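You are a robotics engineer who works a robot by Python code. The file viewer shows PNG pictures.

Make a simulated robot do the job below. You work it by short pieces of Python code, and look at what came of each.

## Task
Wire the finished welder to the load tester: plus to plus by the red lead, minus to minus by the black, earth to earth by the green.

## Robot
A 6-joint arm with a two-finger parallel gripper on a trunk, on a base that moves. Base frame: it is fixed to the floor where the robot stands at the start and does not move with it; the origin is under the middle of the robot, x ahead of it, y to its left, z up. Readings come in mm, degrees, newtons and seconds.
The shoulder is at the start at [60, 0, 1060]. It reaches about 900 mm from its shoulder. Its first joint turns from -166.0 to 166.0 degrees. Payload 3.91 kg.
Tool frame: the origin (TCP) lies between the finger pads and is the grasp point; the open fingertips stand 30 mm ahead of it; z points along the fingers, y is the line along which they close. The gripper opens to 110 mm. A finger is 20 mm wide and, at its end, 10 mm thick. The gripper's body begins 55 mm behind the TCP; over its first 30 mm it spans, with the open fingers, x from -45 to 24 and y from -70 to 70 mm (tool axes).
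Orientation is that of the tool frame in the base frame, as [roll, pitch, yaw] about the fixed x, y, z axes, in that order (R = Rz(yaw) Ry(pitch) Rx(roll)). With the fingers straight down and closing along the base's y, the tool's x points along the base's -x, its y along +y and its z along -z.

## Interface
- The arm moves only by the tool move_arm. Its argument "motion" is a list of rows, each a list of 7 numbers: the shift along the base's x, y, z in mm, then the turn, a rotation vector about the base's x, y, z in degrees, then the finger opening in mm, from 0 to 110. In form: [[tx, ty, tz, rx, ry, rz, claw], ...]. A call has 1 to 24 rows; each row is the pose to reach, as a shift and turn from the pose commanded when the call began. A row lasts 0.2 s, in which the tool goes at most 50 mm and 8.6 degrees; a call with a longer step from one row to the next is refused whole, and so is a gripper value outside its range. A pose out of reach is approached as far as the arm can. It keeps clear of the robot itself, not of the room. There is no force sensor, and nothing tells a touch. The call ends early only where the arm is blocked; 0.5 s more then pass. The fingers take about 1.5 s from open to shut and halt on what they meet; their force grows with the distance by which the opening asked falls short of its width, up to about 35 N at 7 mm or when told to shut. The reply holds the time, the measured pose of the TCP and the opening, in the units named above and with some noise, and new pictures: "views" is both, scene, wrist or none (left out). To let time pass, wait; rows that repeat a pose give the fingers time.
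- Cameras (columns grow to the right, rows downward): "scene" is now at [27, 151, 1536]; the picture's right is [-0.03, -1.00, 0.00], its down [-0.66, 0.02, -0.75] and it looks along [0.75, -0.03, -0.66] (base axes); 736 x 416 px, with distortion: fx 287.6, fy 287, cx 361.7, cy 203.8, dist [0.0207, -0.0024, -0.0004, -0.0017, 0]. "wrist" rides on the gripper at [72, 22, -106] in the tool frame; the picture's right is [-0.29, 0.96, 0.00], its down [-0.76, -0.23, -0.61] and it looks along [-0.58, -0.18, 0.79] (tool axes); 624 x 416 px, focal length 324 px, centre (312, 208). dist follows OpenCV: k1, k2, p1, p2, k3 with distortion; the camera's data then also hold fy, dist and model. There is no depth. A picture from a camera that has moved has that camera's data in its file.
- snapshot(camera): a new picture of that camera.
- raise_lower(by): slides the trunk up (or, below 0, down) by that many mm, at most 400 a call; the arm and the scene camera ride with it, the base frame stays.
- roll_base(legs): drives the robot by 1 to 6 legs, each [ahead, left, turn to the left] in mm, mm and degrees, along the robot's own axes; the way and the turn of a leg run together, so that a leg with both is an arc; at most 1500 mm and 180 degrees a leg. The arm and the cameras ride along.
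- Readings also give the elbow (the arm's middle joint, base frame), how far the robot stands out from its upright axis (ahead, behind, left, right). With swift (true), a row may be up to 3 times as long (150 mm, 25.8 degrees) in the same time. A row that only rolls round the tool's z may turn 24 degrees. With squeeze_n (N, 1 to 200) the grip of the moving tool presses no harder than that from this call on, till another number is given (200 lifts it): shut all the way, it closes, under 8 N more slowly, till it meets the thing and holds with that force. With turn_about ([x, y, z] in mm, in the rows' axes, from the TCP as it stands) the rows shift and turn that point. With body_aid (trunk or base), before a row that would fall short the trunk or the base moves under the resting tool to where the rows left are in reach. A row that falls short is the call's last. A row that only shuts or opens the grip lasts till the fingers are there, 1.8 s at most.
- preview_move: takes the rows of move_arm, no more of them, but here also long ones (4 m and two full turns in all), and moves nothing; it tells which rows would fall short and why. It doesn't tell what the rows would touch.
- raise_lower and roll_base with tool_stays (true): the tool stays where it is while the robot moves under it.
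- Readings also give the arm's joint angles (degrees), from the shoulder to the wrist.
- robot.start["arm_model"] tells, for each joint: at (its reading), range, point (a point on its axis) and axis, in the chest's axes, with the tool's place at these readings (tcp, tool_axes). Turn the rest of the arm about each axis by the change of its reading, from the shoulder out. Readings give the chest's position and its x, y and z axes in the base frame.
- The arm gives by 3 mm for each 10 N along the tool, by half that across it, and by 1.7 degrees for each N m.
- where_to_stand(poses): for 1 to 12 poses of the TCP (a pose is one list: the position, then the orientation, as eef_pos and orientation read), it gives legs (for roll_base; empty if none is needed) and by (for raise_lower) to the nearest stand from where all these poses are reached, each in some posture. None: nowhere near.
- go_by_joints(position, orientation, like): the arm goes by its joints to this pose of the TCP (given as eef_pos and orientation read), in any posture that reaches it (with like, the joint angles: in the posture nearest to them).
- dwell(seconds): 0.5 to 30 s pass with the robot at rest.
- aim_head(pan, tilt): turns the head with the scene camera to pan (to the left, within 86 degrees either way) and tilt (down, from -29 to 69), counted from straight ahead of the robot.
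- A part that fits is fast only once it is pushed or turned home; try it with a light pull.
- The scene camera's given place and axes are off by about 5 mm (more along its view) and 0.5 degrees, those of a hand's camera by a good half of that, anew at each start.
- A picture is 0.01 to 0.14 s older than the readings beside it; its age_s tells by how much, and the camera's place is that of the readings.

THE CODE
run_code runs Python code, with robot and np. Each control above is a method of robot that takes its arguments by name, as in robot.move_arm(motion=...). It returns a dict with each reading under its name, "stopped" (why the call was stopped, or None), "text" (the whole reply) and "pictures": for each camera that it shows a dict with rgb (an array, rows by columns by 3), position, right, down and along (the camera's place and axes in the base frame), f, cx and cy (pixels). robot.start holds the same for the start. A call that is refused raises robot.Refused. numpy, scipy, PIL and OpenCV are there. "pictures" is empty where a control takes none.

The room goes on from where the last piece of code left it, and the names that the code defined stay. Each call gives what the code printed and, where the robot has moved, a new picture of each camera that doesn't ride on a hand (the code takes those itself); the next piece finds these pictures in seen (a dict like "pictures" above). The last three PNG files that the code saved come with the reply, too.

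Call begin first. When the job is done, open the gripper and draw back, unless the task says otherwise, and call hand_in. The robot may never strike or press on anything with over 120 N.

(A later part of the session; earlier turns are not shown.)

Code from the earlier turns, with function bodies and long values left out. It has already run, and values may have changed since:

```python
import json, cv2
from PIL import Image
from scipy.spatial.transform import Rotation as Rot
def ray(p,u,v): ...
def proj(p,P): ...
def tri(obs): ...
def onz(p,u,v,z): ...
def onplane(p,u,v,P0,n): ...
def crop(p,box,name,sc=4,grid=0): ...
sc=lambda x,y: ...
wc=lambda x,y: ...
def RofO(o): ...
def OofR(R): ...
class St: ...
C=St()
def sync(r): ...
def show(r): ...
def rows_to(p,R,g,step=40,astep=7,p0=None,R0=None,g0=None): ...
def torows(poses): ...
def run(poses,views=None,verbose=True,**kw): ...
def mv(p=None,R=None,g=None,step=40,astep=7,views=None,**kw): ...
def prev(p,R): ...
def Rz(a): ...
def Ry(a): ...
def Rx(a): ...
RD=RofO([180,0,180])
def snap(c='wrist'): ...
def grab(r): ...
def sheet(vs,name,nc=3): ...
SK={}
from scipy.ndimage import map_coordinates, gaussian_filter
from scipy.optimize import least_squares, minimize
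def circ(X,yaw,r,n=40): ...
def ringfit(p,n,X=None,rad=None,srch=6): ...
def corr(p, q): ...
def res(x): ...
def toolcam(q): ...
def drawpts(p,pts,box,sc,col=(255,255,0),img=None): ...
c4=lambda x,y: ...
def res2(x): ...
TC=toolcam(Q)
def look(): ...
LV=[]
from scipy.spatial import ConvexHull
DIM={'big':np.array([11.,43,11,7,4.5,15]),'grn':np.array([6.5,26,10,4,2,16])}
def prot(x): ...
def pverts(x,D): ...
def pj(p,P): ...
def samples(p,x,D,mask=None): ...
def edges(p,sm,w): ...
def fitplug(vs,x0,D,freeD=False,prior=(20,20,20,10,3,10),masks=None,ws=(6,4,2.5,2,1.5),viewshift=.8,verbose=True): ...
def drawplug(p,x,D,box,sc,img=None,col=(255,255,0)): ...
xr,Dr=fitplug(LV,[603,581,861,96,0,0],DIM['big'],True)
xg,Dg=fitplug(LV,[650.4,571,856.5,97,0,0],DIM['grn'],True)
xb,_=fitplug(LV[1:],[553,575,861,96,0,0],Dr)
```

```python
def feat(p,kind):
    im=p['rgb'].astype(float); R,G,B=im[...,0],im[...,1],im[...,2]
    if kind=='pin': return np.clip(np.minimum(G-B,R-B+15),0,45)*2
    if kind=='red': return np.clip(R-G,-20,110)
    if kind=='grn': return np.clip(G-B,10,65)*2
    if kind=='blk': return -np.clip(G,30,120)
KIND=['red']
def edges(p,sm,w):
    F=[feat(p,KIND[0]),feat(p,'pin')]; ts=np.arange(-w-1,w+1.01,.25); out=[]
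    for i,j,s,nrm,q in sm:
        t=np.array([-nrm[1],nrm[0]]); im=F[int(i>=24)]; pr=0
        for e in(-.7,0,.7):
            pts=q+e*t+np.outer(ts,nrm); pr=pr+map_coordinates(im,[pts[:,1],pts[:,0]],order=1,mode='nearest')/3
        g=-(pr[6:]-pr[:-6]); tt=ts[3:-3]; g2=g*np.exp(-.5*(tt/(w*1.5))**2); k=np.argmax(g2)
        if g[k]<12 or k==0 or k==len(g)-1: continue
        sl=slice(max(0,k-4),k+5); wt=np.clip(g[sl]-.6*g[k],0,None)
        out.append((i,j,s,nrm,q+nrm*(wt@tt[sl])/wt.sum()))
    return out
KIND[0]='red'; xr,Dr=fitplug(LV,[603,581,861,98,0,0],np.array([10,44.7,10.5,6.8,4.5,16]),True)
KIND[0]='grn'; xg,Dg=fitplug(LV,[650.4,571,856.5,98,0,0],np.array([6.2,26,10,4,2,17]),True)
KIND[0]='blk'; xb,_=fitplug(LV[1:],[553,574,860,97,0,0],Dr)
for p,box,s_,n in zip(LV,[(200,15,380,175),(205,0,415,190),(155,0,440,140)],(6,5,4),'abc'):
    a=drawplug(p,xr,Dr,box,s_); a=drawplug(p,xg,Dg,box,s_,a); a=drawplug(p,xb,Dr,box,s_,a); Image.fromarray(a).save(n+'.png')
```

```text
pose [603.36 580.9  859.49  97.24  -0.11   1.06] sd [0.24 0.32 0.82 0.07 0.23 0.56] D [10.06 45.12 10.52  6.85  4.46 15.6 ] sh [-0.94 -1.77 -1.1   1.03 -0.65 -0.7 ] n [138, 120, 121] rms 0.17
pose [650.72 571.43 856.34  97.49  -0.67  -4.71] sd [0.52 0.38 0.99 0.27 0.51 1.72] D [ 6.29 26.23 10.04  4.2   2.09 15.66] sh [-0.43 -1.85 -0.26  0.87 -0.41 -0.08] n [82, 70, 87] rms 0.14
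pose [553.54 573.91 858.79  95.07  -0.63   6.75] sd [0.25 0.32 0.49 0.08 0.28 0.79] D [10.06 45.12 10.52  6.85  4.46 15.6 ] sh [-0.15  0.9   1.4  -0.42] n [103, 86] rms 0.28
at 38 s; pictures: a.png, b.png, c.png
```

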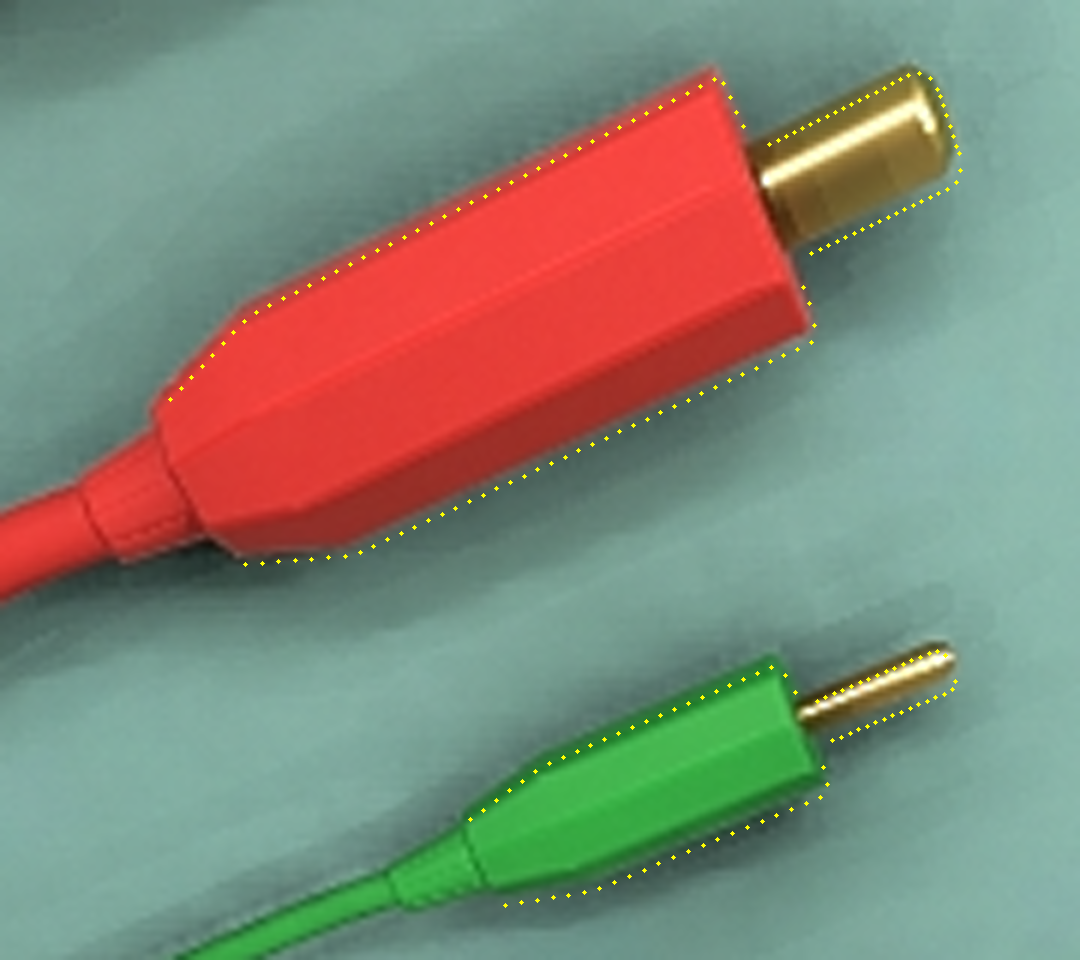

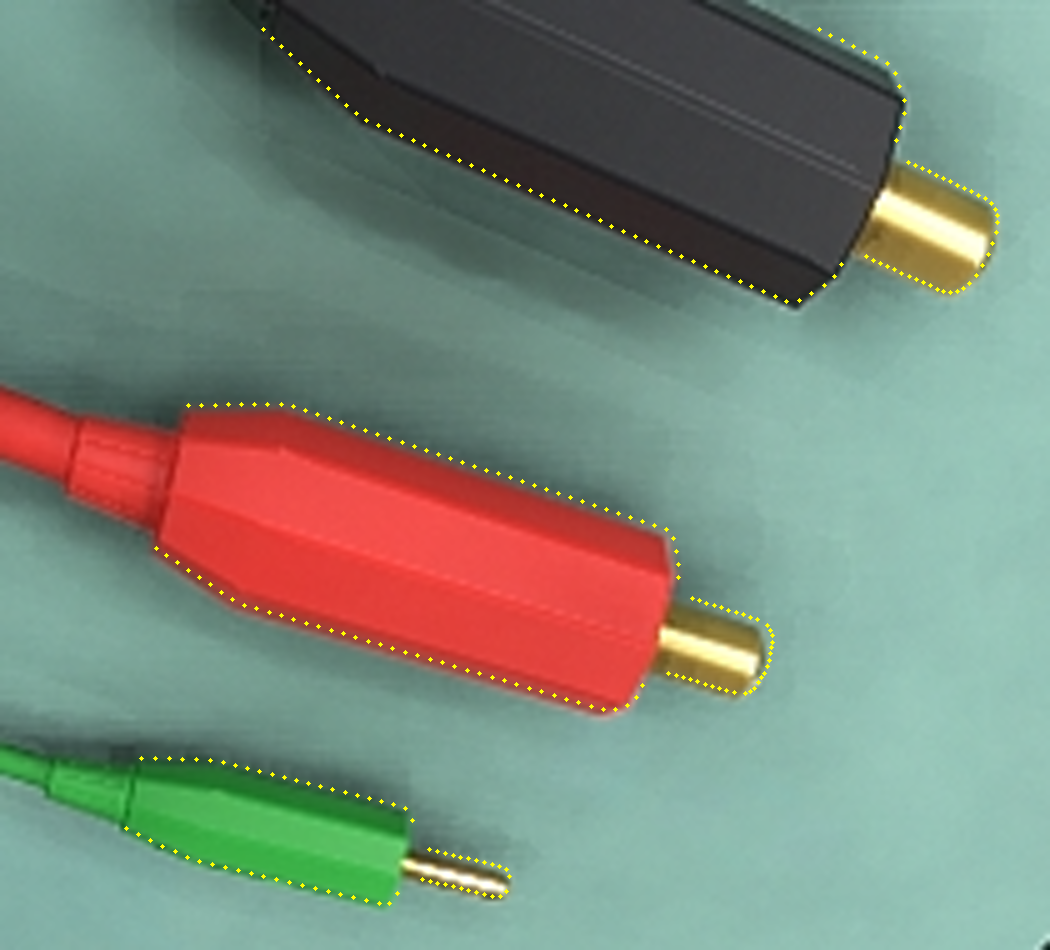

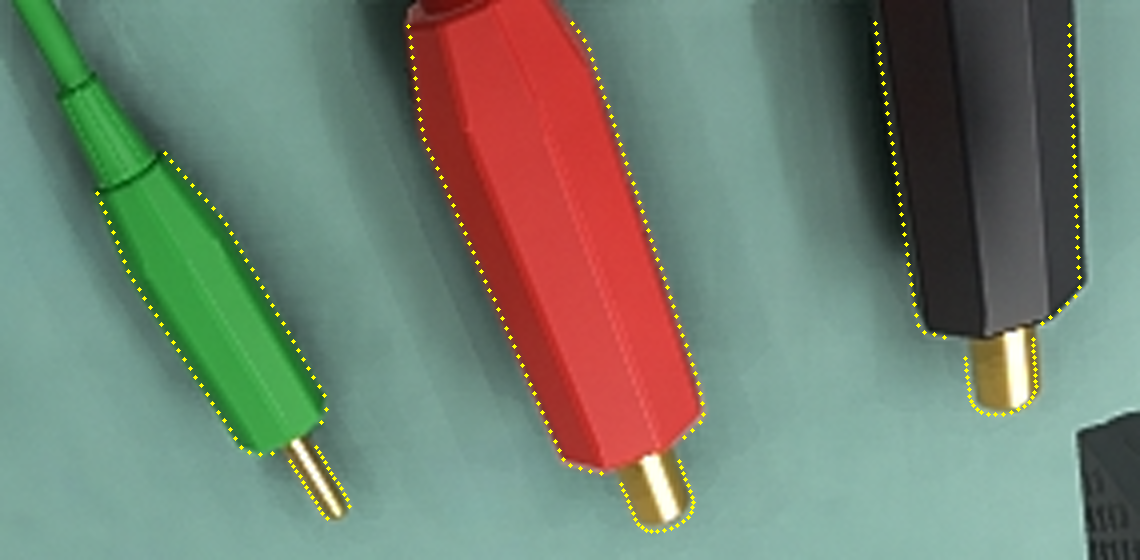

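```python
DB=np.array([10.05,45.1,10.5,6.85,4.47,15.7]); DG=np.array([6.2,26.2,10,4.2,2.05,15.7])
mv([540,450,1020],Rz(40)@Ry(-15)@RD); mv([540,200,1020],Ry(-15)@RD)
r=robot.roll_base(legs=[[60,-50,0]]); print(r['text']); sync(r)
DEV=[]
RV=[]
for p,R in [([640,-100,990],Rz(-40)@Ry(-20)@RD),([690,-220,945],Rz(-40)@Ry(-15)@RD),([705,-210,945],Rz(-82)@Ry(-15)@RD)]:
    print(prev(p,R)); mv(p,R); RV.append(look())
for p,n in zip(RV,'abc'): crop(p,(0,0,624,416),n+'.png',2,50)
print(np.array(DEV))
```

```text
t 40.1 pos [538.4, 449.7, 1022.3] ori [179.8, 15.0, -140.0] g 110.0 J [-25.7, 35.4, 0.0, 76.4, 4.7, 53.7, -16.4] stopped None
t 42.6 pos [539.9, 197.8, 1020.3] ori [179.7, 15.0, 179.8] g 110.0 J [0.6, 27.3, 0.0, 89.4, 0.4, 48.3, -0.4] stopped None
time: 43.9
eef_pos: [600.1, 149.3, 1020.3]
orientation: [179.6, 14.9, 179.9]
gripper_width: 110.0
joint angles: [0.7, 27.2, 0.0, 89.4, 0.5, 48.4, -0.5]
elbow: [260.0, 150.9, 1396.3]
trunk travel left (down, up): [-500.0, 90.0]
robot x, y, heading: [60.5, 149.7, 0.2]
stands out: [569.0, 296.0, 296.0, 296.0]
chest position: [59.7, 150.2, 1059.7]
chest axes: [[1.0, 0.0063, -0.0008], [-0.0063, 1.0, -0.0004], [0.0008, 0.0004, 1.0]]
head pan, tilt: [-1.9, 41.4]
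every row is in reach
t 45.9 pos [637.8, -97.3, 990.1] ori [-179.9, 20.2, 139.8] g 110.0 J [24.0, 40.9, 0.0, 74.4, -7.9, 45.5, 21.0] stopped None
every row is in reach
t 47.8 pos [688.8, -220.2, 945.7] ori [-179.7, 15.1, 140.1] g 110.0 J [32.7, 62.3, 0.0, 42.1, -2.6, 60.7, 8.6] stopped None
every row is in reach
t 50.8 pos [703.3, -211.9, 945.5] ori [-179.7, 15.0, 98.2] g 110.0 J [28.5, 67.9, 0.0, 30.8, -12.7, 72.8, 56.6] stopped None
[[-1.25  1.53  1.14 -0.13 -0.1  -0.1 ]
 [-1.01 -0.63  0.35 -0.41  0.13  0.01]
 [-1.5   0.69  0.82  0.03  0.23  0.08]]
at 51 s; pictures: scene, a.png, b.png, c.png
```

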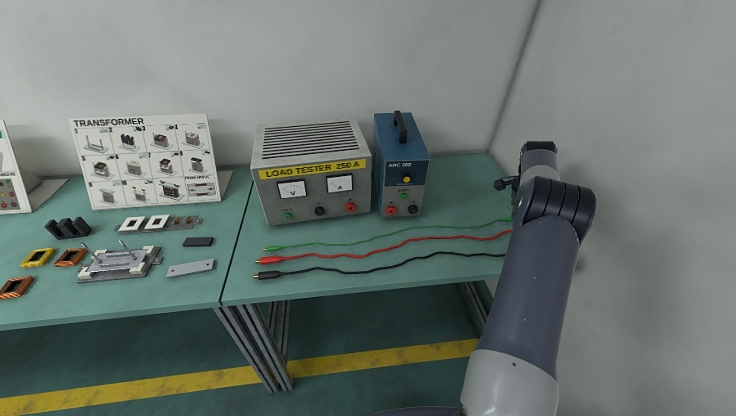

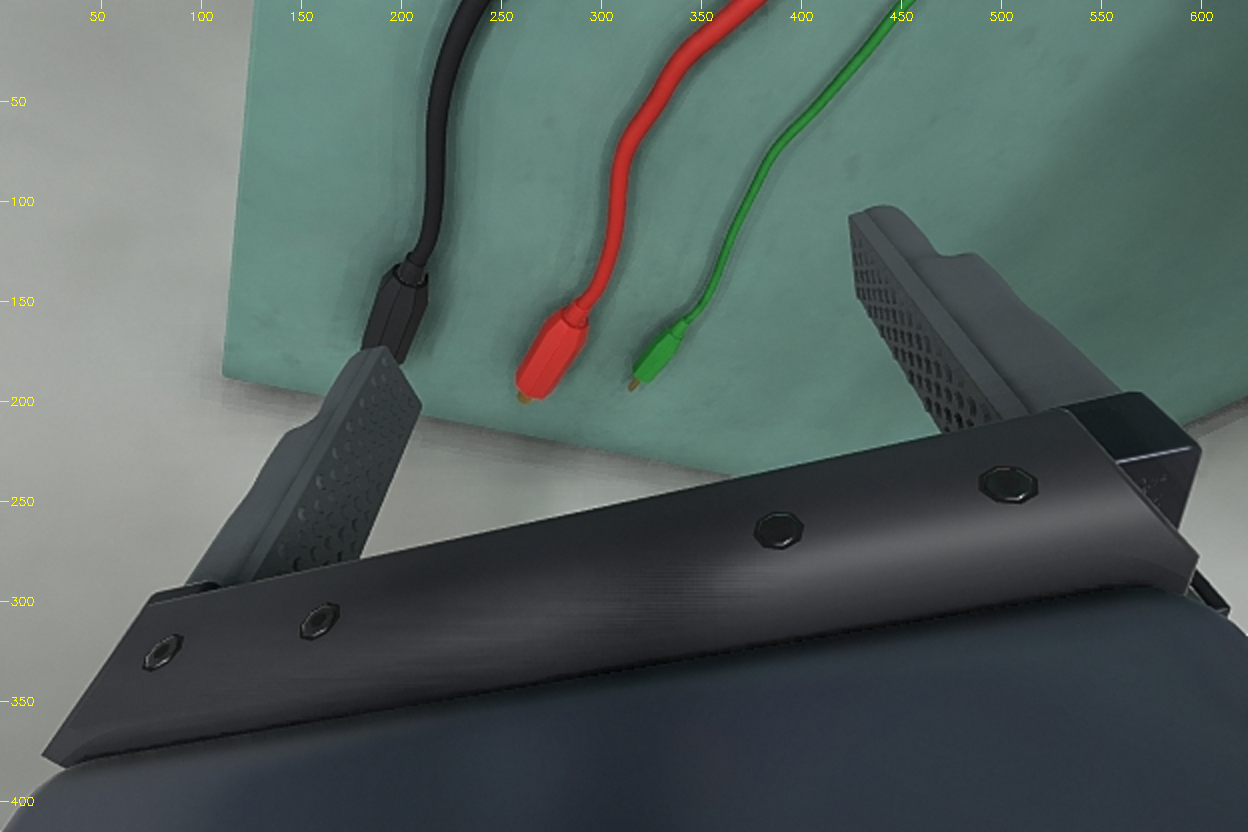

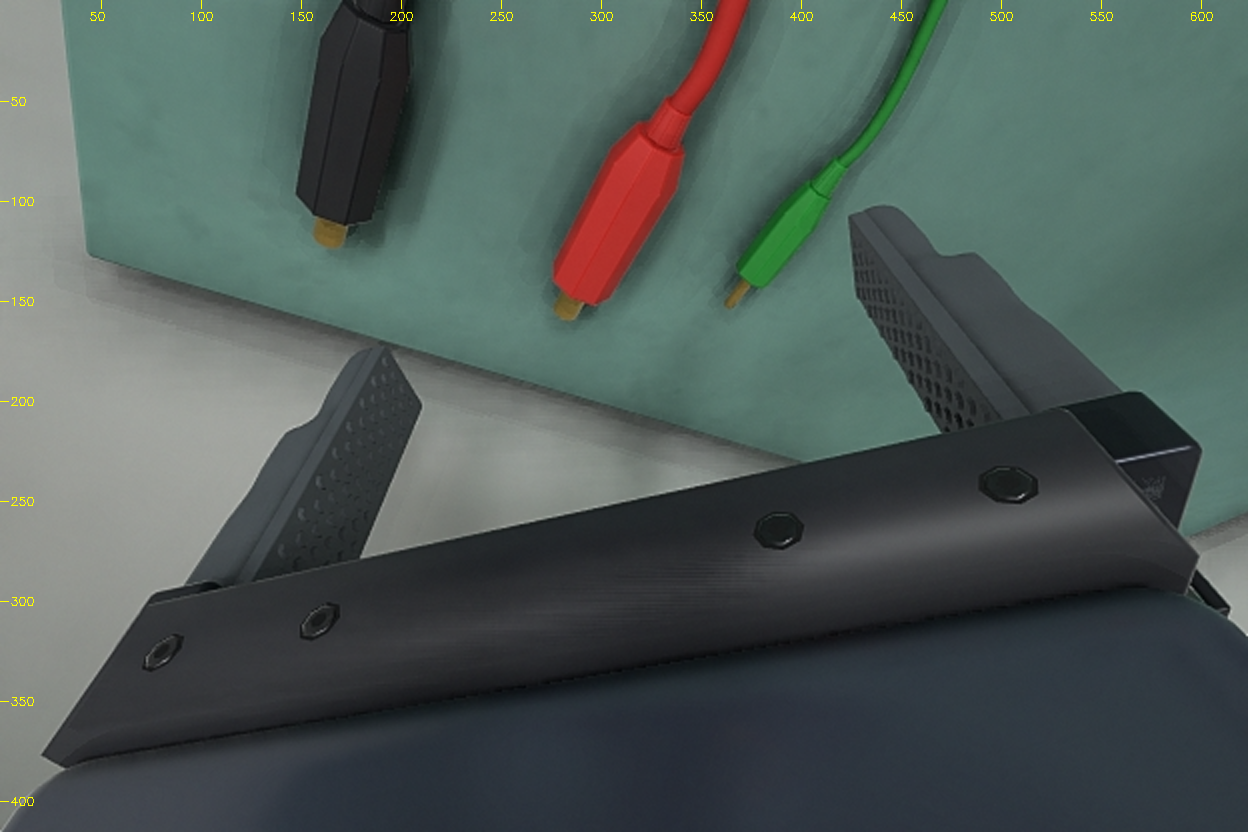

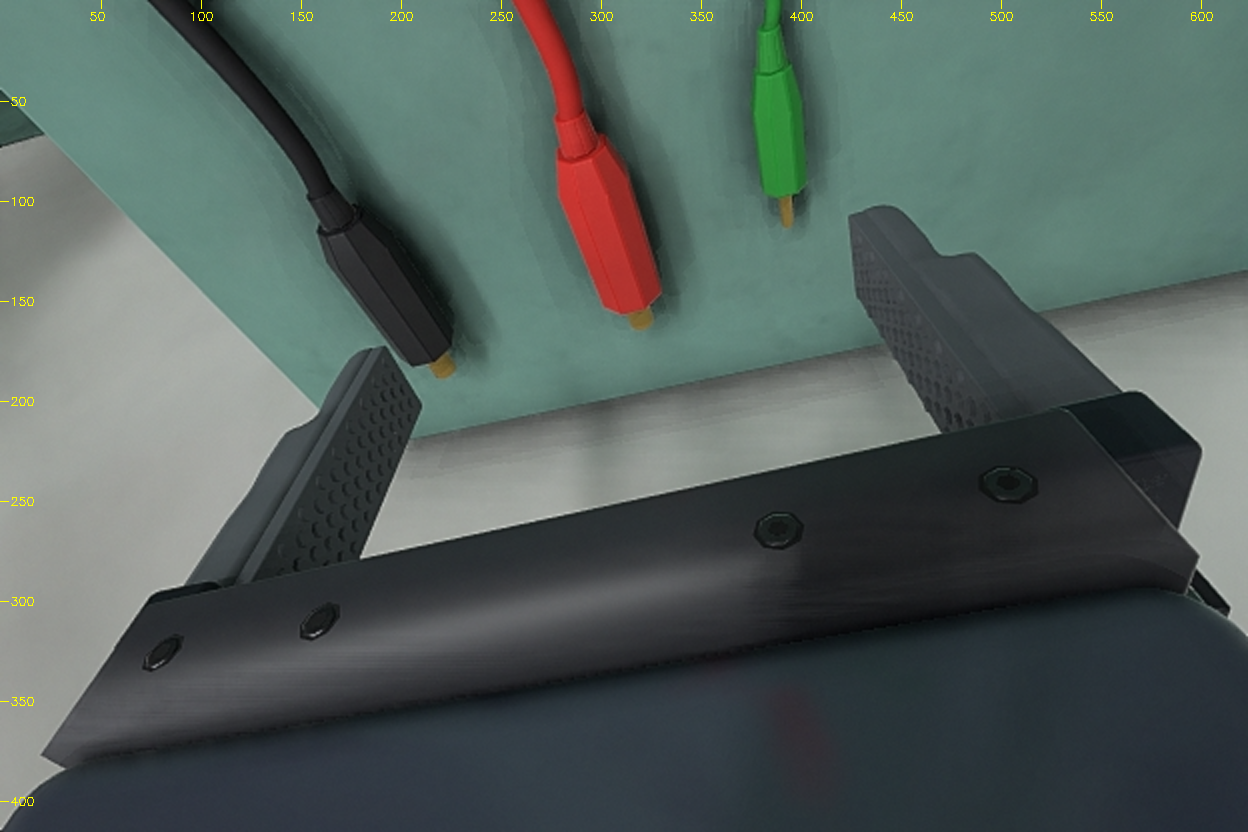

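```python
def initplug(p,tip,back,D,z):
    T=onz(p,*tip,z);B=onz(p,*back,z);d=(T-B)/np.linalg.norm(T-B)
    return np.r_[T-d*D[5],np.degrees(np.arctan2(d[1],d[0])),0,0]
PL={'redL':xr,'blkL':xb,'grnL':xg}
for n,tip,back,D,z in [('red',(642,324),(570,117),DB,860),('blk',(445,371),(320,197),DB,860),('grn',(788,227),(769,28),DG,856)]:
    KIND[0]=n; x0=initplug(RV[2],wc(*tip),wc(*back),D,z); print(x0)
    PL[n+'R'],_=fitplug(RV[1:],x0,D,ws=(5,4,3,2,1.5))
a=None
for n,D in(('red',DB),('blk',DB),('grn',DG)): a=drawplug(RV[2],PL[n+'R'],D,(140,0,420,200),4,a)
Image.fromarray(a).save('a.png')
def recal():
    global DEV
    m=np.mean(DEV,0); C.p=C.p+m[:3]; C.R=Rot.from_rotvec(np.radians(m[3:])).as_matrix()@C.R; DEV=[]; print('recal',m)
recal()
```

```text
[ 706.46 -259.23  860.    -83.18    0.      0.  ]
pose [ 707.05 -259.08  860.22  -82.82   -0.44    0.04] sd [0.37 0.34 0.46 0.11 0.24 0.87] D [10.05 45.1  10.5   6.85  4.47 15.7 ] sh [ 0.27  0.46 -0.83 -0.18] n [95, 85] rms 0.12
[ 629.57 -267.92  860.    -84.18    0.      0.  ]
pose [ 631.19 -268.81  860.01  -84.88   -0.47   -0.47] sd [0.35 0.37 0.48 0.12 0.3  0.72] D [10.05 45.1  10.5   6.85  4.47 15.7 ] sh [ 0.38  0.45 -1.67 -0.06] n [83, 58] rms 0.21
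[ 758.28 -230.05  856.    -82.59    0.      0.  ]
pose [ 757.86 -228.79  857.39  -82.66    0.98   -3.63] sd [0.46 0.43 0.68 0.2  0.45 1.35] D [ 6.2  26.2  10.    4.2   2.05 15.7 ] sh [-0.45  0.31 -0.02 -0.4 ] n [64, 68] rms 0.17
recal [-1.25  0.53  0.77 -0.17  0.09 -0.  ]
at 51 s; pictures: a.png
```

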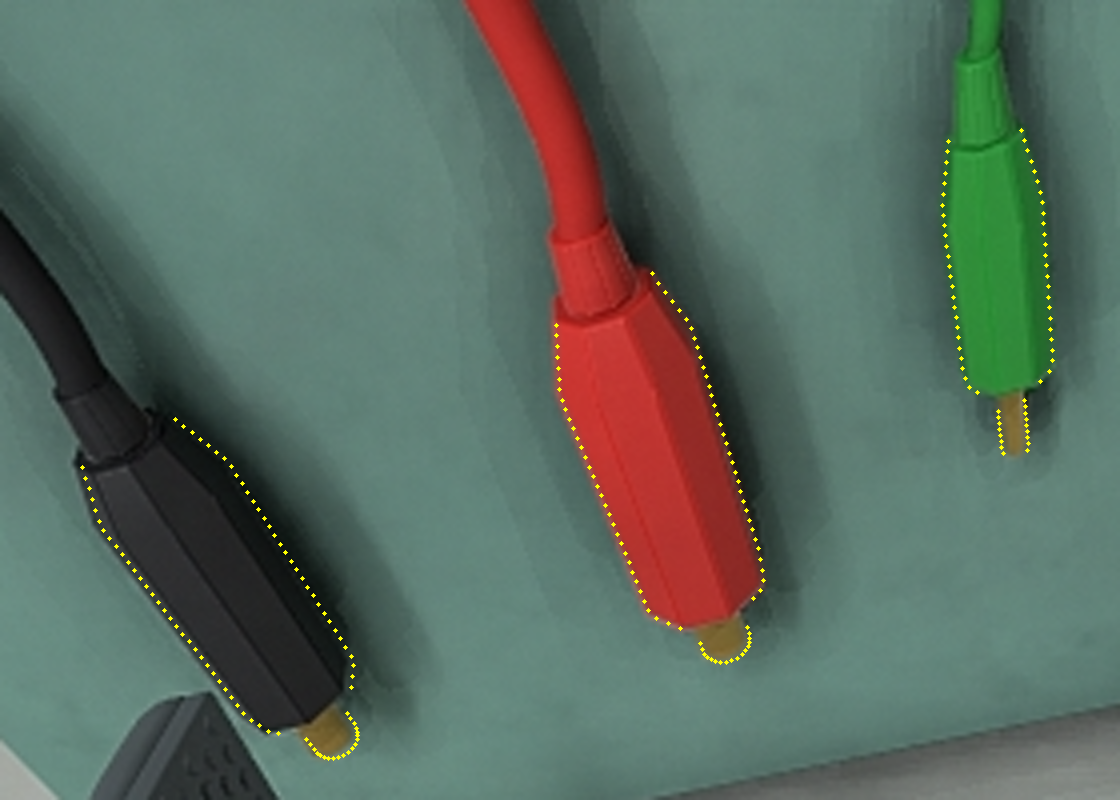

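```python
def grasp_pose(x,th,back,zaxis,clear=2.0,ztab=850.):
    R=Rz(x[3])@Ry(-th)@RD; ax=Rz(x[3])@[1,0,0]
    G=np.array([x[0],x[1],zaxis])-back*ax
    ztcp=ztab+clear+29.8*np.cos(np.radians(th))+9.7*np.sin(np.radians(th))
    zt=(ztcp-zaxis)/np.cos(np.radians(th))
    return G-zt*R[:,2],R,zt
def cmdcam(p,w=0.5):
    # camera from the commanded pose, blended with the readings
    pc,Rc=p['cmd']; pm=(p['tcp']+p['tcp2'])/2
    P=pc*w+pm*(1-w); Rm=Rot.from_matrix(np.array([Rc,Rc,p['R'],p['R2']])).mean().as_matrix()
    o=dict(p); o['position']=P+Rm@TC['position']
    for k in('right','down','along'): o[k]=Rm@TC[k]
    o['P']=P;o['Rm']=Rm
    return o
gp,gR,zt=grasp_pose(PL['redR'],20,27,860); print(gp,zt)
mv(gp+[0,0,60],gR,g=42); mv(gp+[0,0,25]); p=cmdcam(look())
KIND[0]='red'
x,_=fitplug([p],np.r_[PL['redR'][:2],860,PL['redR'][3],0,0],DB,prior=(5,5,.3,3,.3,3),viewshift=.01,ws=(4,3,2,1.5))
Image.fromarray(drawplug(p,x,DB,(160,0,480,280),3)).save('a.png'); print(np.array(DEV))
```

```text
[ 702.62 -223.87  883.32] 24.817089092574772
t 52.4 pos [701.8, -224.1, 941.2] ori [-179.8, 20.0, 97.3] g 41.8 J [28.4, 67.5, 0.0, 33.0, -17.5, 68.6, 59.6] stopped None
t 53.1 pos [704.1, -225.9, 905.6] ori [-179.8, 19.9, 97.3] g 41.8 J [28.5, 70.3, 0.0, 33.7, -17.9, 65.3, 60.7] stopped None
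pose [ 707.37 -258.48  860.31  -82.86    0.11   -1.28] sd [0.06 0.28 0.23 0.1  0.23 0.87] D [10.05 45.1  10.5   6.85  4.47 15.7 ] sh [0. 0.] n [96] rms 0.19
[[ 0.69 -2.21 -1.65  0.09  0.14  0.03]]
at 54 s; pictures: scene, a.png
```

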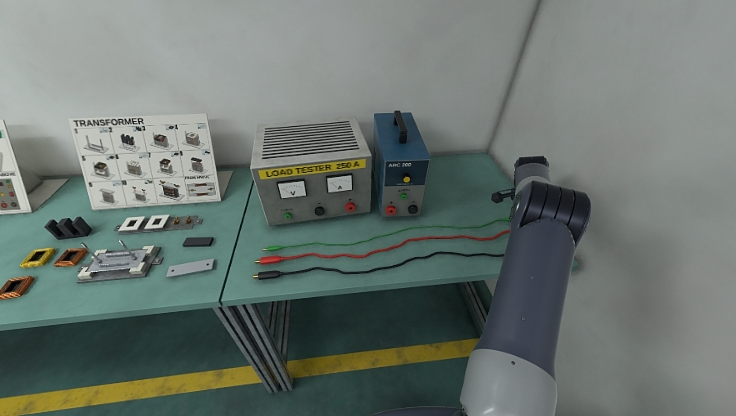

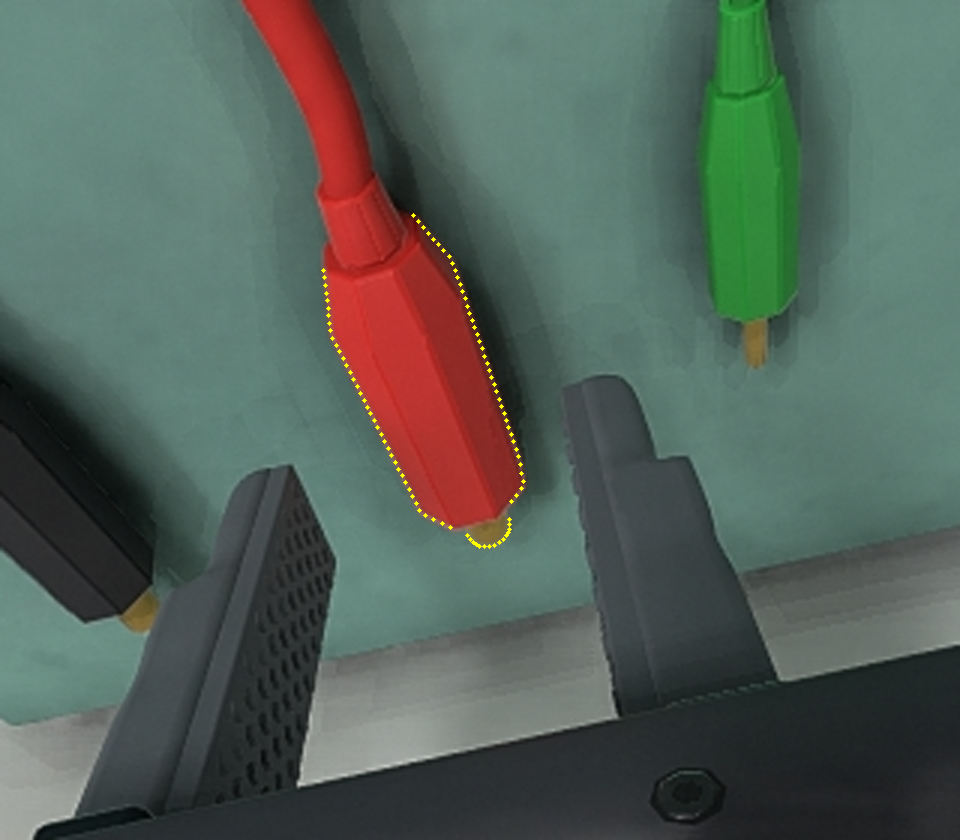

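```python
def handcam(p,th):
    RH=Ry(-th)@RD; o=dict(TC); o['rgb']=p['rgb']
    for k in('position','right','down','along'): o[k]=RH@TC[k]
    return o
def fmask(g,dil=2):
    m=np.zeros((416,624),np.uint8); h=g/2+.7
    for s in(-1,1):
        for (z0,z1,t,w) in((14,30,9,9.8),(-50,16,15,10.3)):
            U=pj(TC,np.array([[x,s*y,z] for x in(-w,w) for y in(h,h+t) for z in(z0,z1)]))
            cv2.fillConvexPoly(m,cv2.convexHull(np.round(U).astype(np.int32)),1)
    cv2.fillConvexPoly(m,np.array([[0,312],[624,184],[624,416],[0,416]],np.int32),1)
    return cv2.dilate(m,np.ones((2*dil+1,2*dil+1),np.uint8))
def inhand(p,th,x0,D,prior=(2,.7,1.5,1,4,2),name='a.png',ws=(5,4,3,2,1.5)):
    h=handcam(p,th); m=fmask(p['g'])
    x,_=fitplug([h],x0,D,prior=prior,masks=[m],viewshift=.01,ws=ws)
    if name:
        Image.fromarray(drawpts(h,[s[4] for s in samples(h,x,D,m)],(200,40,420,260),4)).save(name)
    return x
def nominal(th,back,zt):
    RH=Ry(-th)@RD
    return np.r_[RH[:,2]*zt+[back,0,0],0,0,0]
gp,gR,zt=grasp_pose(x,20,27,860)
mv(gp+[0,0,.5],gR,step=10); p=look()
r=mv(g=0); r=robot.dwell(seconds=.5); show(r); p0=look()
xh0=inhand(p0,20,nominal(20,27,zt+.5),DB,name='a.png'); print('nominal',nominal(20,27,zt+.5))
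mv(C.p+[0,8,45],step=12); p1=look()
xh=inhand(p1,20,xh0,DB,name='b.png'); print(np.array(DEV))
```

```text
t 54.5 pos [703.9, -224.3, 884.2] ori [-179.9, 19.9, 97.2] g 41.8 J [28.3, 72.1, 0.0, 34.4, -18.3, 63.0, 61.6] stopped None
t 55.7 pos [703.6, -225.0, 881.6] ori [-179.8, 19.9, 97.3] g 19.0 J [28.4, 72.2, 0.0, 34.2, -18.3, 63.1, 61.5] stopped None
t 56.2 pos [703.6, -225.1, 881.6] ori [-179.8, 19.9, 97.3] g 19.0 J [28.4, 72.2, 0.0, 34.2, -18.3, 63.1, 61.5] stopped None
pose [ 34.3   -0.02 -22.15  -0.18  -0.21   1.24] sd [0.81 0.22 0.47 0.25 0.98 1.39] D [10.05 45.1  10.5   6.85  4.47 15.7 ] sh [-0.  0.] n [30] rms 0.13
nominal [ 35.66   0.   -23.79   0.     0.     0.  ]
t 58.0 pos [704.1, -215.8, 928.9] ori [-179.8, 19.9, 97.3] g 19.0 J [27.6, 68.0, 0.0, 34.5, -17.8, 67.1, 60.9] stopped None
pose [ 34.67  -0.17 -22.5   -0.25  -0.36   0.46] sd [0.7  0.21 0.45 0.23 0.78 1.3 ] D [10.05 45.1  10.5   6.85  4.47 15.7 ] sh [-0. -0.] n [32] rms 0.07
[[ 0.69 -2.21 -1.65  0.09  0.14  0.03]
 [ 0.66 -0.98  0.28 -0.01  0.08  0.1 ]
 [-0.29 -1.57 -1.93  0.16  0.05  0.18]
 [ 0.27 -1.51  0.5   0.03  0.12  0.19]]
at 58 s; pictures: scene, a.png, b.png
```

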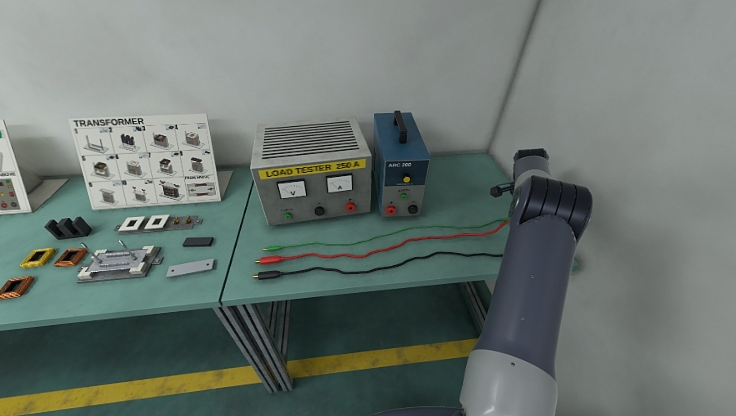

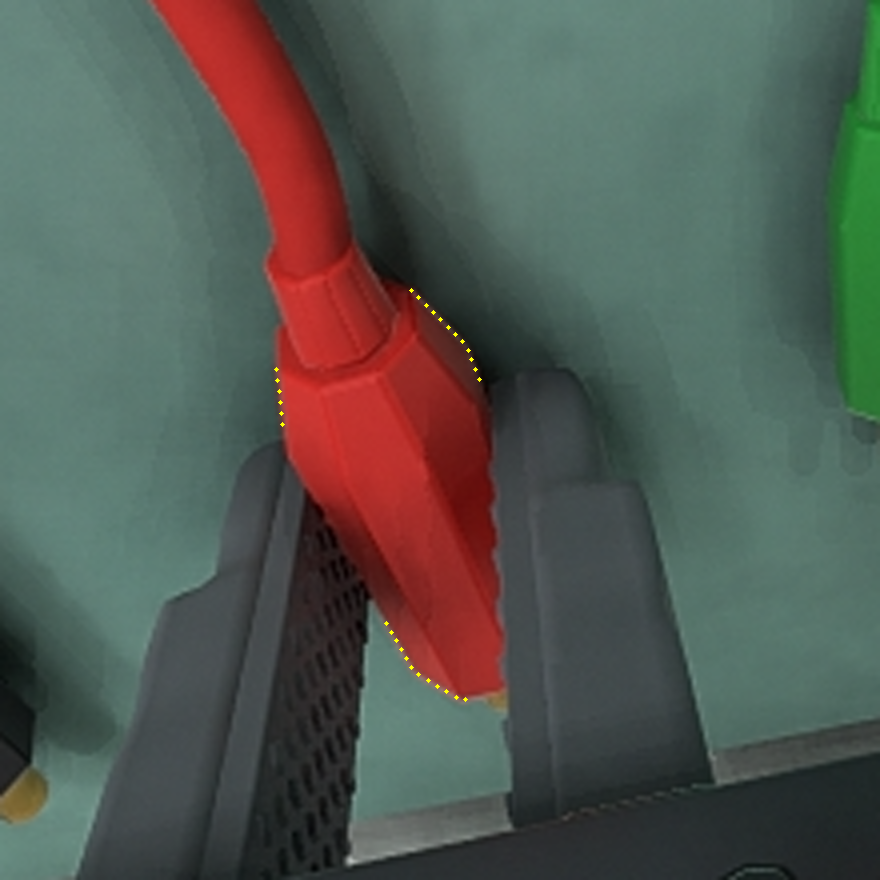

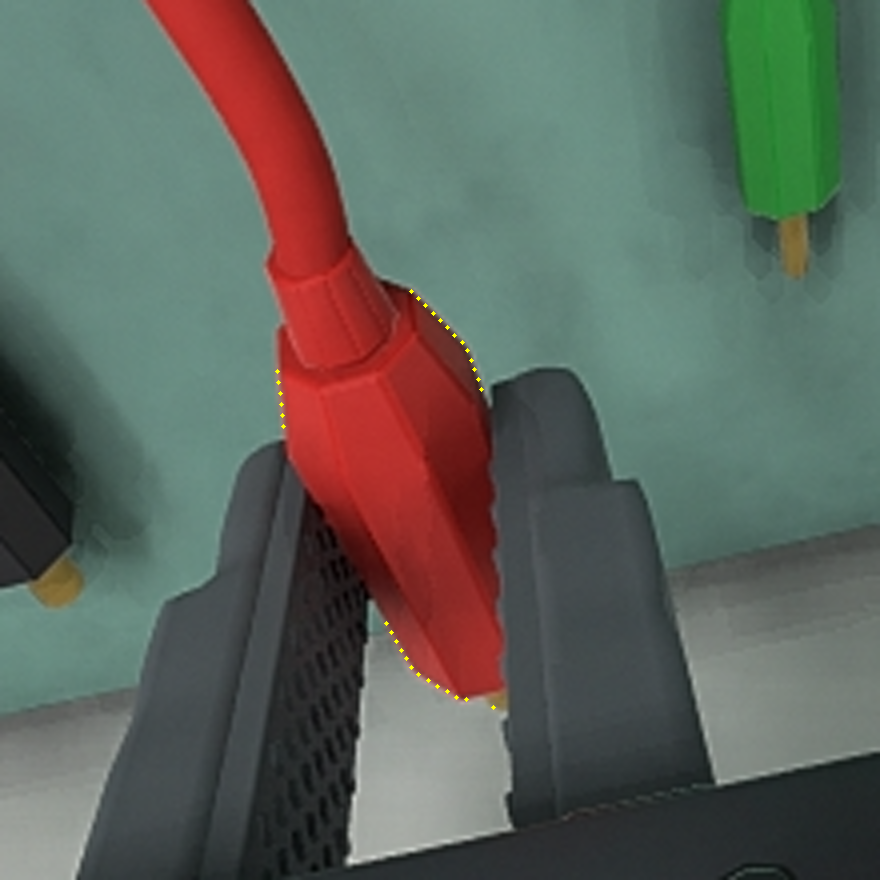

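```python
R20=Ry(-20)@RD
mv([685,-170,985],Rz(-70)@R20,step=18,astep=4)
mv([630,-20,1000],Rz(-25)@R20,step=18,astep=4)
crop(snap('scene'),(220,100,620,330),'a.png',3)
mv([620,190,980],Rz(0.7)@R20,step=18,astep=4)
p=look(); crop(p,(0,0,624,416),'b.png',2,50)
```

```text
t 59.9 pos [686.4, -171.9, 986.5] ori [-179.7, 19.9, 109.9] g 19.0 J [25.6, 55.3, 0.0, 49.1, -15.8, 62.3, 50.6] stopped None
t 62.7 pos [629.4, -19.5, 1001.8] ori [-180.0, 19.9, 154.9] g 19.0 J [17.9, 34.9, 0.0, 82.6, -3.8, 42.7, 9.9] stopped None
t 66.2 pos [620.1, 189.3, 983.0] ori [180.0, 19.8, -179.4] g 19.0 J [-4.7, 32.2, 0.0, 91.0, -2.5, 37.0, 6.2] stopped None
at 67 s; pictures: scene, a.png, b.png
```

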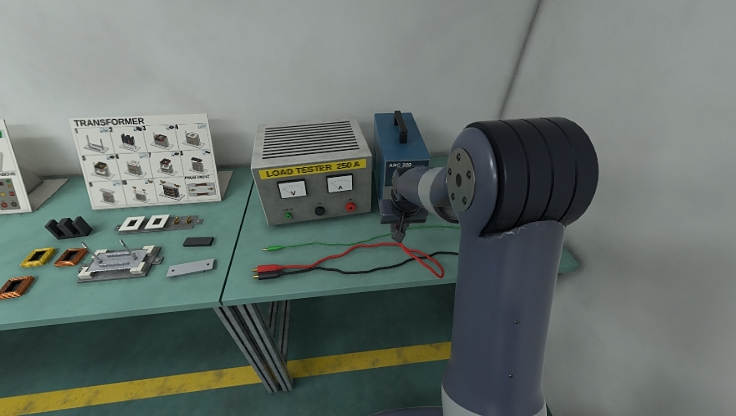

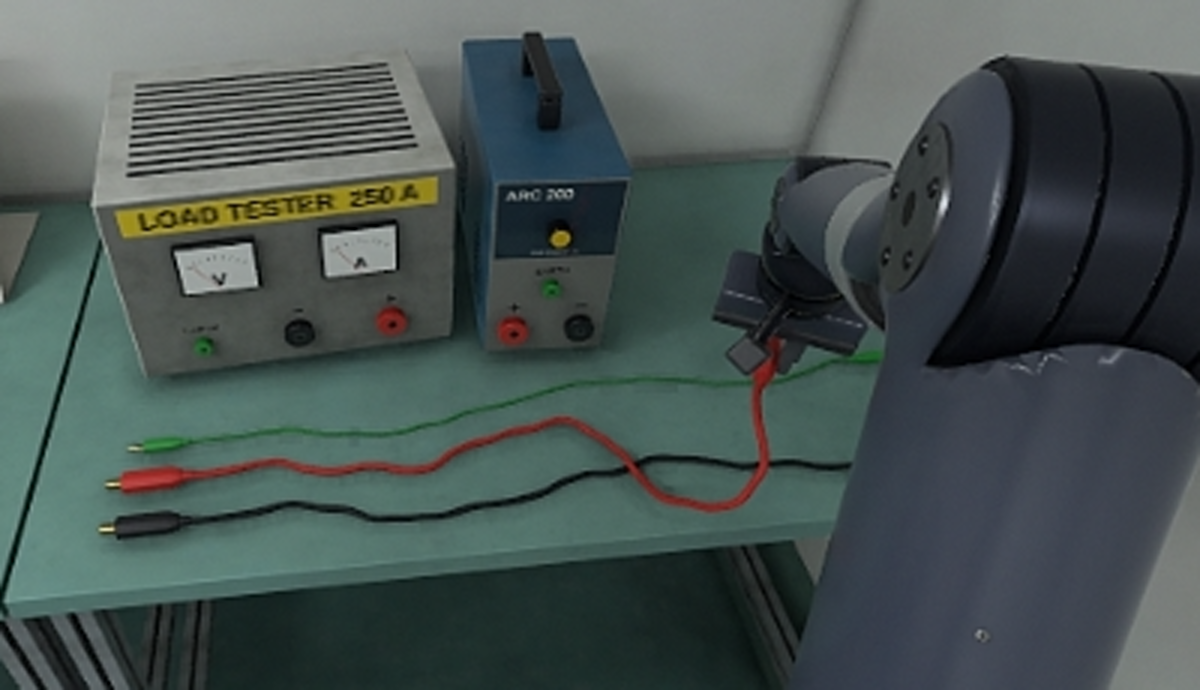

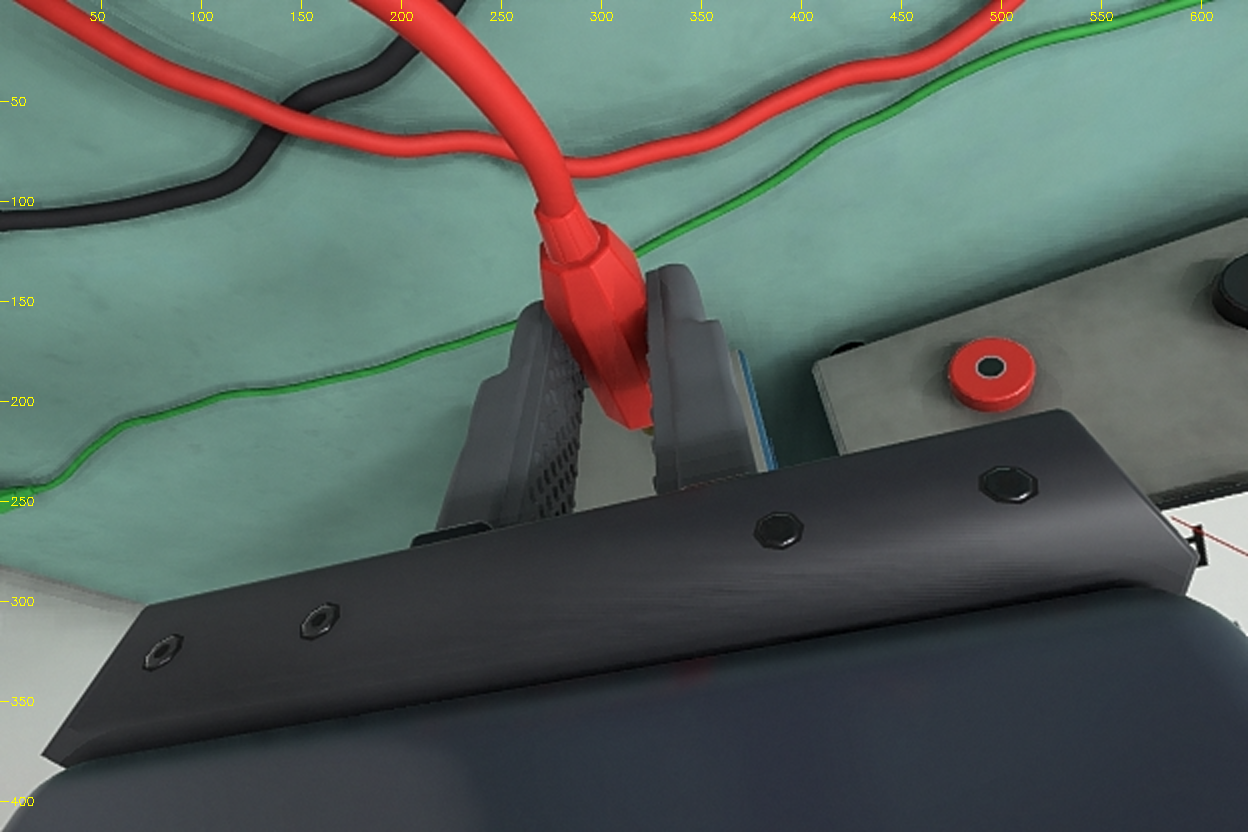

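```python
YAW={'w':1.4,'t':9.55}
def fmask(g,dil=2,sides=(1,)):
    m=np.zeros((416,624),np.uint8); h=g/2+.7
    for s in sides:
        for (z0,z1,t,w) in((14,30,9,9.8),(-50,16,15,10.3)):
            U=pj(TC,np.array([[x,s*y,z] for x in(-w,w) for y in(h,h+t) for z in(z0,z1)]))
            cv2.fillConvexPoly(m,cv2.convexHull(np.round(U).astype(np.int32)),1)
    cv2.fillConvexPoly(m,np.array([[0,312],[624,184],[624,416],[0,416]],np.int32),1)
    return cv2.dilate(m,np.ones((2*dil+1,2*dil+1),np.uint8))
def ins_pose(n,xh,D,th,gap,off=(0,0)):
    # tool pose that puts the pin tip 'gap' mm in front of the socket face, on its axis
    Rs=Rz(YAW[n[0]]); Rp=Rz(xh[3])@Ry(-xh[4]); RHw=Rs@Rp.T
    tip=xh[:3]+Rp@[D[5],0,0]
    return SK[n]+Rs@[-gap,off[0],off[1]]-RHw@tip, RHw@Ry(-th)@RD
def locate(p,verbose=True):
    # refine the tool pose from the rings in sight
    c=cmdcam(p); m=fmask(p['g'],8,(-1,1)); obs=[]
    for n in SK:
        if n in USED: continue
        uv=pj(c,SK[n])[0]
        if not(12<uv[0]<612 and 12<uv[1]<404) or m[int(uv[1]),int(uv[0])]: continue
        o=ringfit(c,n,srch=4)
        if o and o[2]>5: obs.append((n,o[0],o[1])); 
        if o and verbose: print('  ring',n,o[3],round(o[1],2),round(o[2],1))
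    def cam(z):
        Rm=Rot.from_rotvec(np.radians(z[3:])).as_matrix()@c['Rm']; o=dict(c); o['P']=c['P']+z[:3]; o['Rm']=Rm; o['position']=o['P']+Rm@TC['position']
        for k in('right','down','along'): o[k]=Rm@TC[k]
        return o
    def f(z):
        o=cam(z); return np.r_[np.ravel([(pj(o,SK[n])[0]-uv)/.4 for n,uv,_ in obs]),z[:3]/.8,z[3:]/.1]
    z=least_squares(f,np.zeros(6)).x
    return cam(z)
USED=set()
def tiperr(c,n,xh,D,th):
    RHw=c['Rm']@(Ry(-th)@RD).T; Rp=Rz(xh[3])@Ry(-xh[4]); Rs=Rz(YAW[n[0]])
    tip=c['P']+RHw@(xh[:3]+Rp@[D[5],0,0]); ax=Rs.T@RHw@Rp@[1,0,0]
    return Rs.T@(tip-SK[n]), np.degrees(ax[1:])
xh=inhand(p,20,xh,DB,name=None,prior=(1,.4,.7,.5,2,2))
P,R=ins_pose('wred',xh,DB,20,40,(-22,0)); mv(P,R,step=15)
p=look(); c=locate(p); print(tiperr(c,'wred',xh,DB,20),c['P']-C.p); crop(p,(150,40,560,280),'a.png',3)
P,R=ins_pose('wred',xh,DB,20,20); mv(P,R,step=10)
p=look(); xh2=inhand(p,20,xh,DB,name='c.png',prior=(1,.4,.7,.5,2,2)); c=locate(p); print(tiperr(c,'wred',xh2,DB,20),c['P']-C.p); crop(p,(150,40,560,280),'b.png',3)
print(np.array(DEV))
```

```text
pose [ 34.63  -0.17 -22.4   -0.58  -0.3   -0.14] sd [0.38 0.16 0.29 0.18 0.46 1.12] D [10.05 45.1  10.5   6.85  4.47 15.7 ] sh [-0.  0.] n [52] rms 0.14
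t 68.3 pos [668.3, 165.5, 924.0] ori [180.0, 20.3, -178.3] g 19.0 J [-1.1, 43.4, 0.0, 84.0, -0.1, 32.2, -0.2] stopped None
(array([-39.77, -22.39,   0.86]), array([-0.15,  0.  ])) [ 0.23 -0.23  0.86]
t 69.7 pos [687.2, 186.9, 923.8] ori [-179.8, 20.1, -178.3] g 19.0 J [-3.6, 45.9, 0.0, 79.3, -1.7, 34.6, 3.5] stopped None
pose [ 34.77  -0.22 -22.47  -0.57  -0.17   0.4 ] sd [0.37 0.16 0.29 0.18 0.43 1.12] D [10.05 45.1  10.5   6.85  4.47 15.7 ] sh [-0. -0.] n [53] rms 0.16
(array([-19.97,  -0.91,   0.44]), array([-0.1 ,  0.13])) [-0.09 -0.73  0.47]
[[ 0.69 -2.21 -1.65  0.09  0.14  0.03]
 [ 0.66 -0.98  0.28 -0.01  0.08  0.1 ]
 [-0.29 -1.57 -1.93  0.16  0.05  0.18]
 [ 0.27 -1.51  0.5   0.03  0.12  0.19]
 [ 0.09 -1.16  2.94 -0.02  0.12 -0.1 ]
 [ 0.46 -0.45  1.72 -0.25 -0.02 -0.31]
 [-0.18 -1.47  0.94 -0.14 -0.01 -0.21]]
at 70 s; pictures: scene, a.png, c.png, b.png
```

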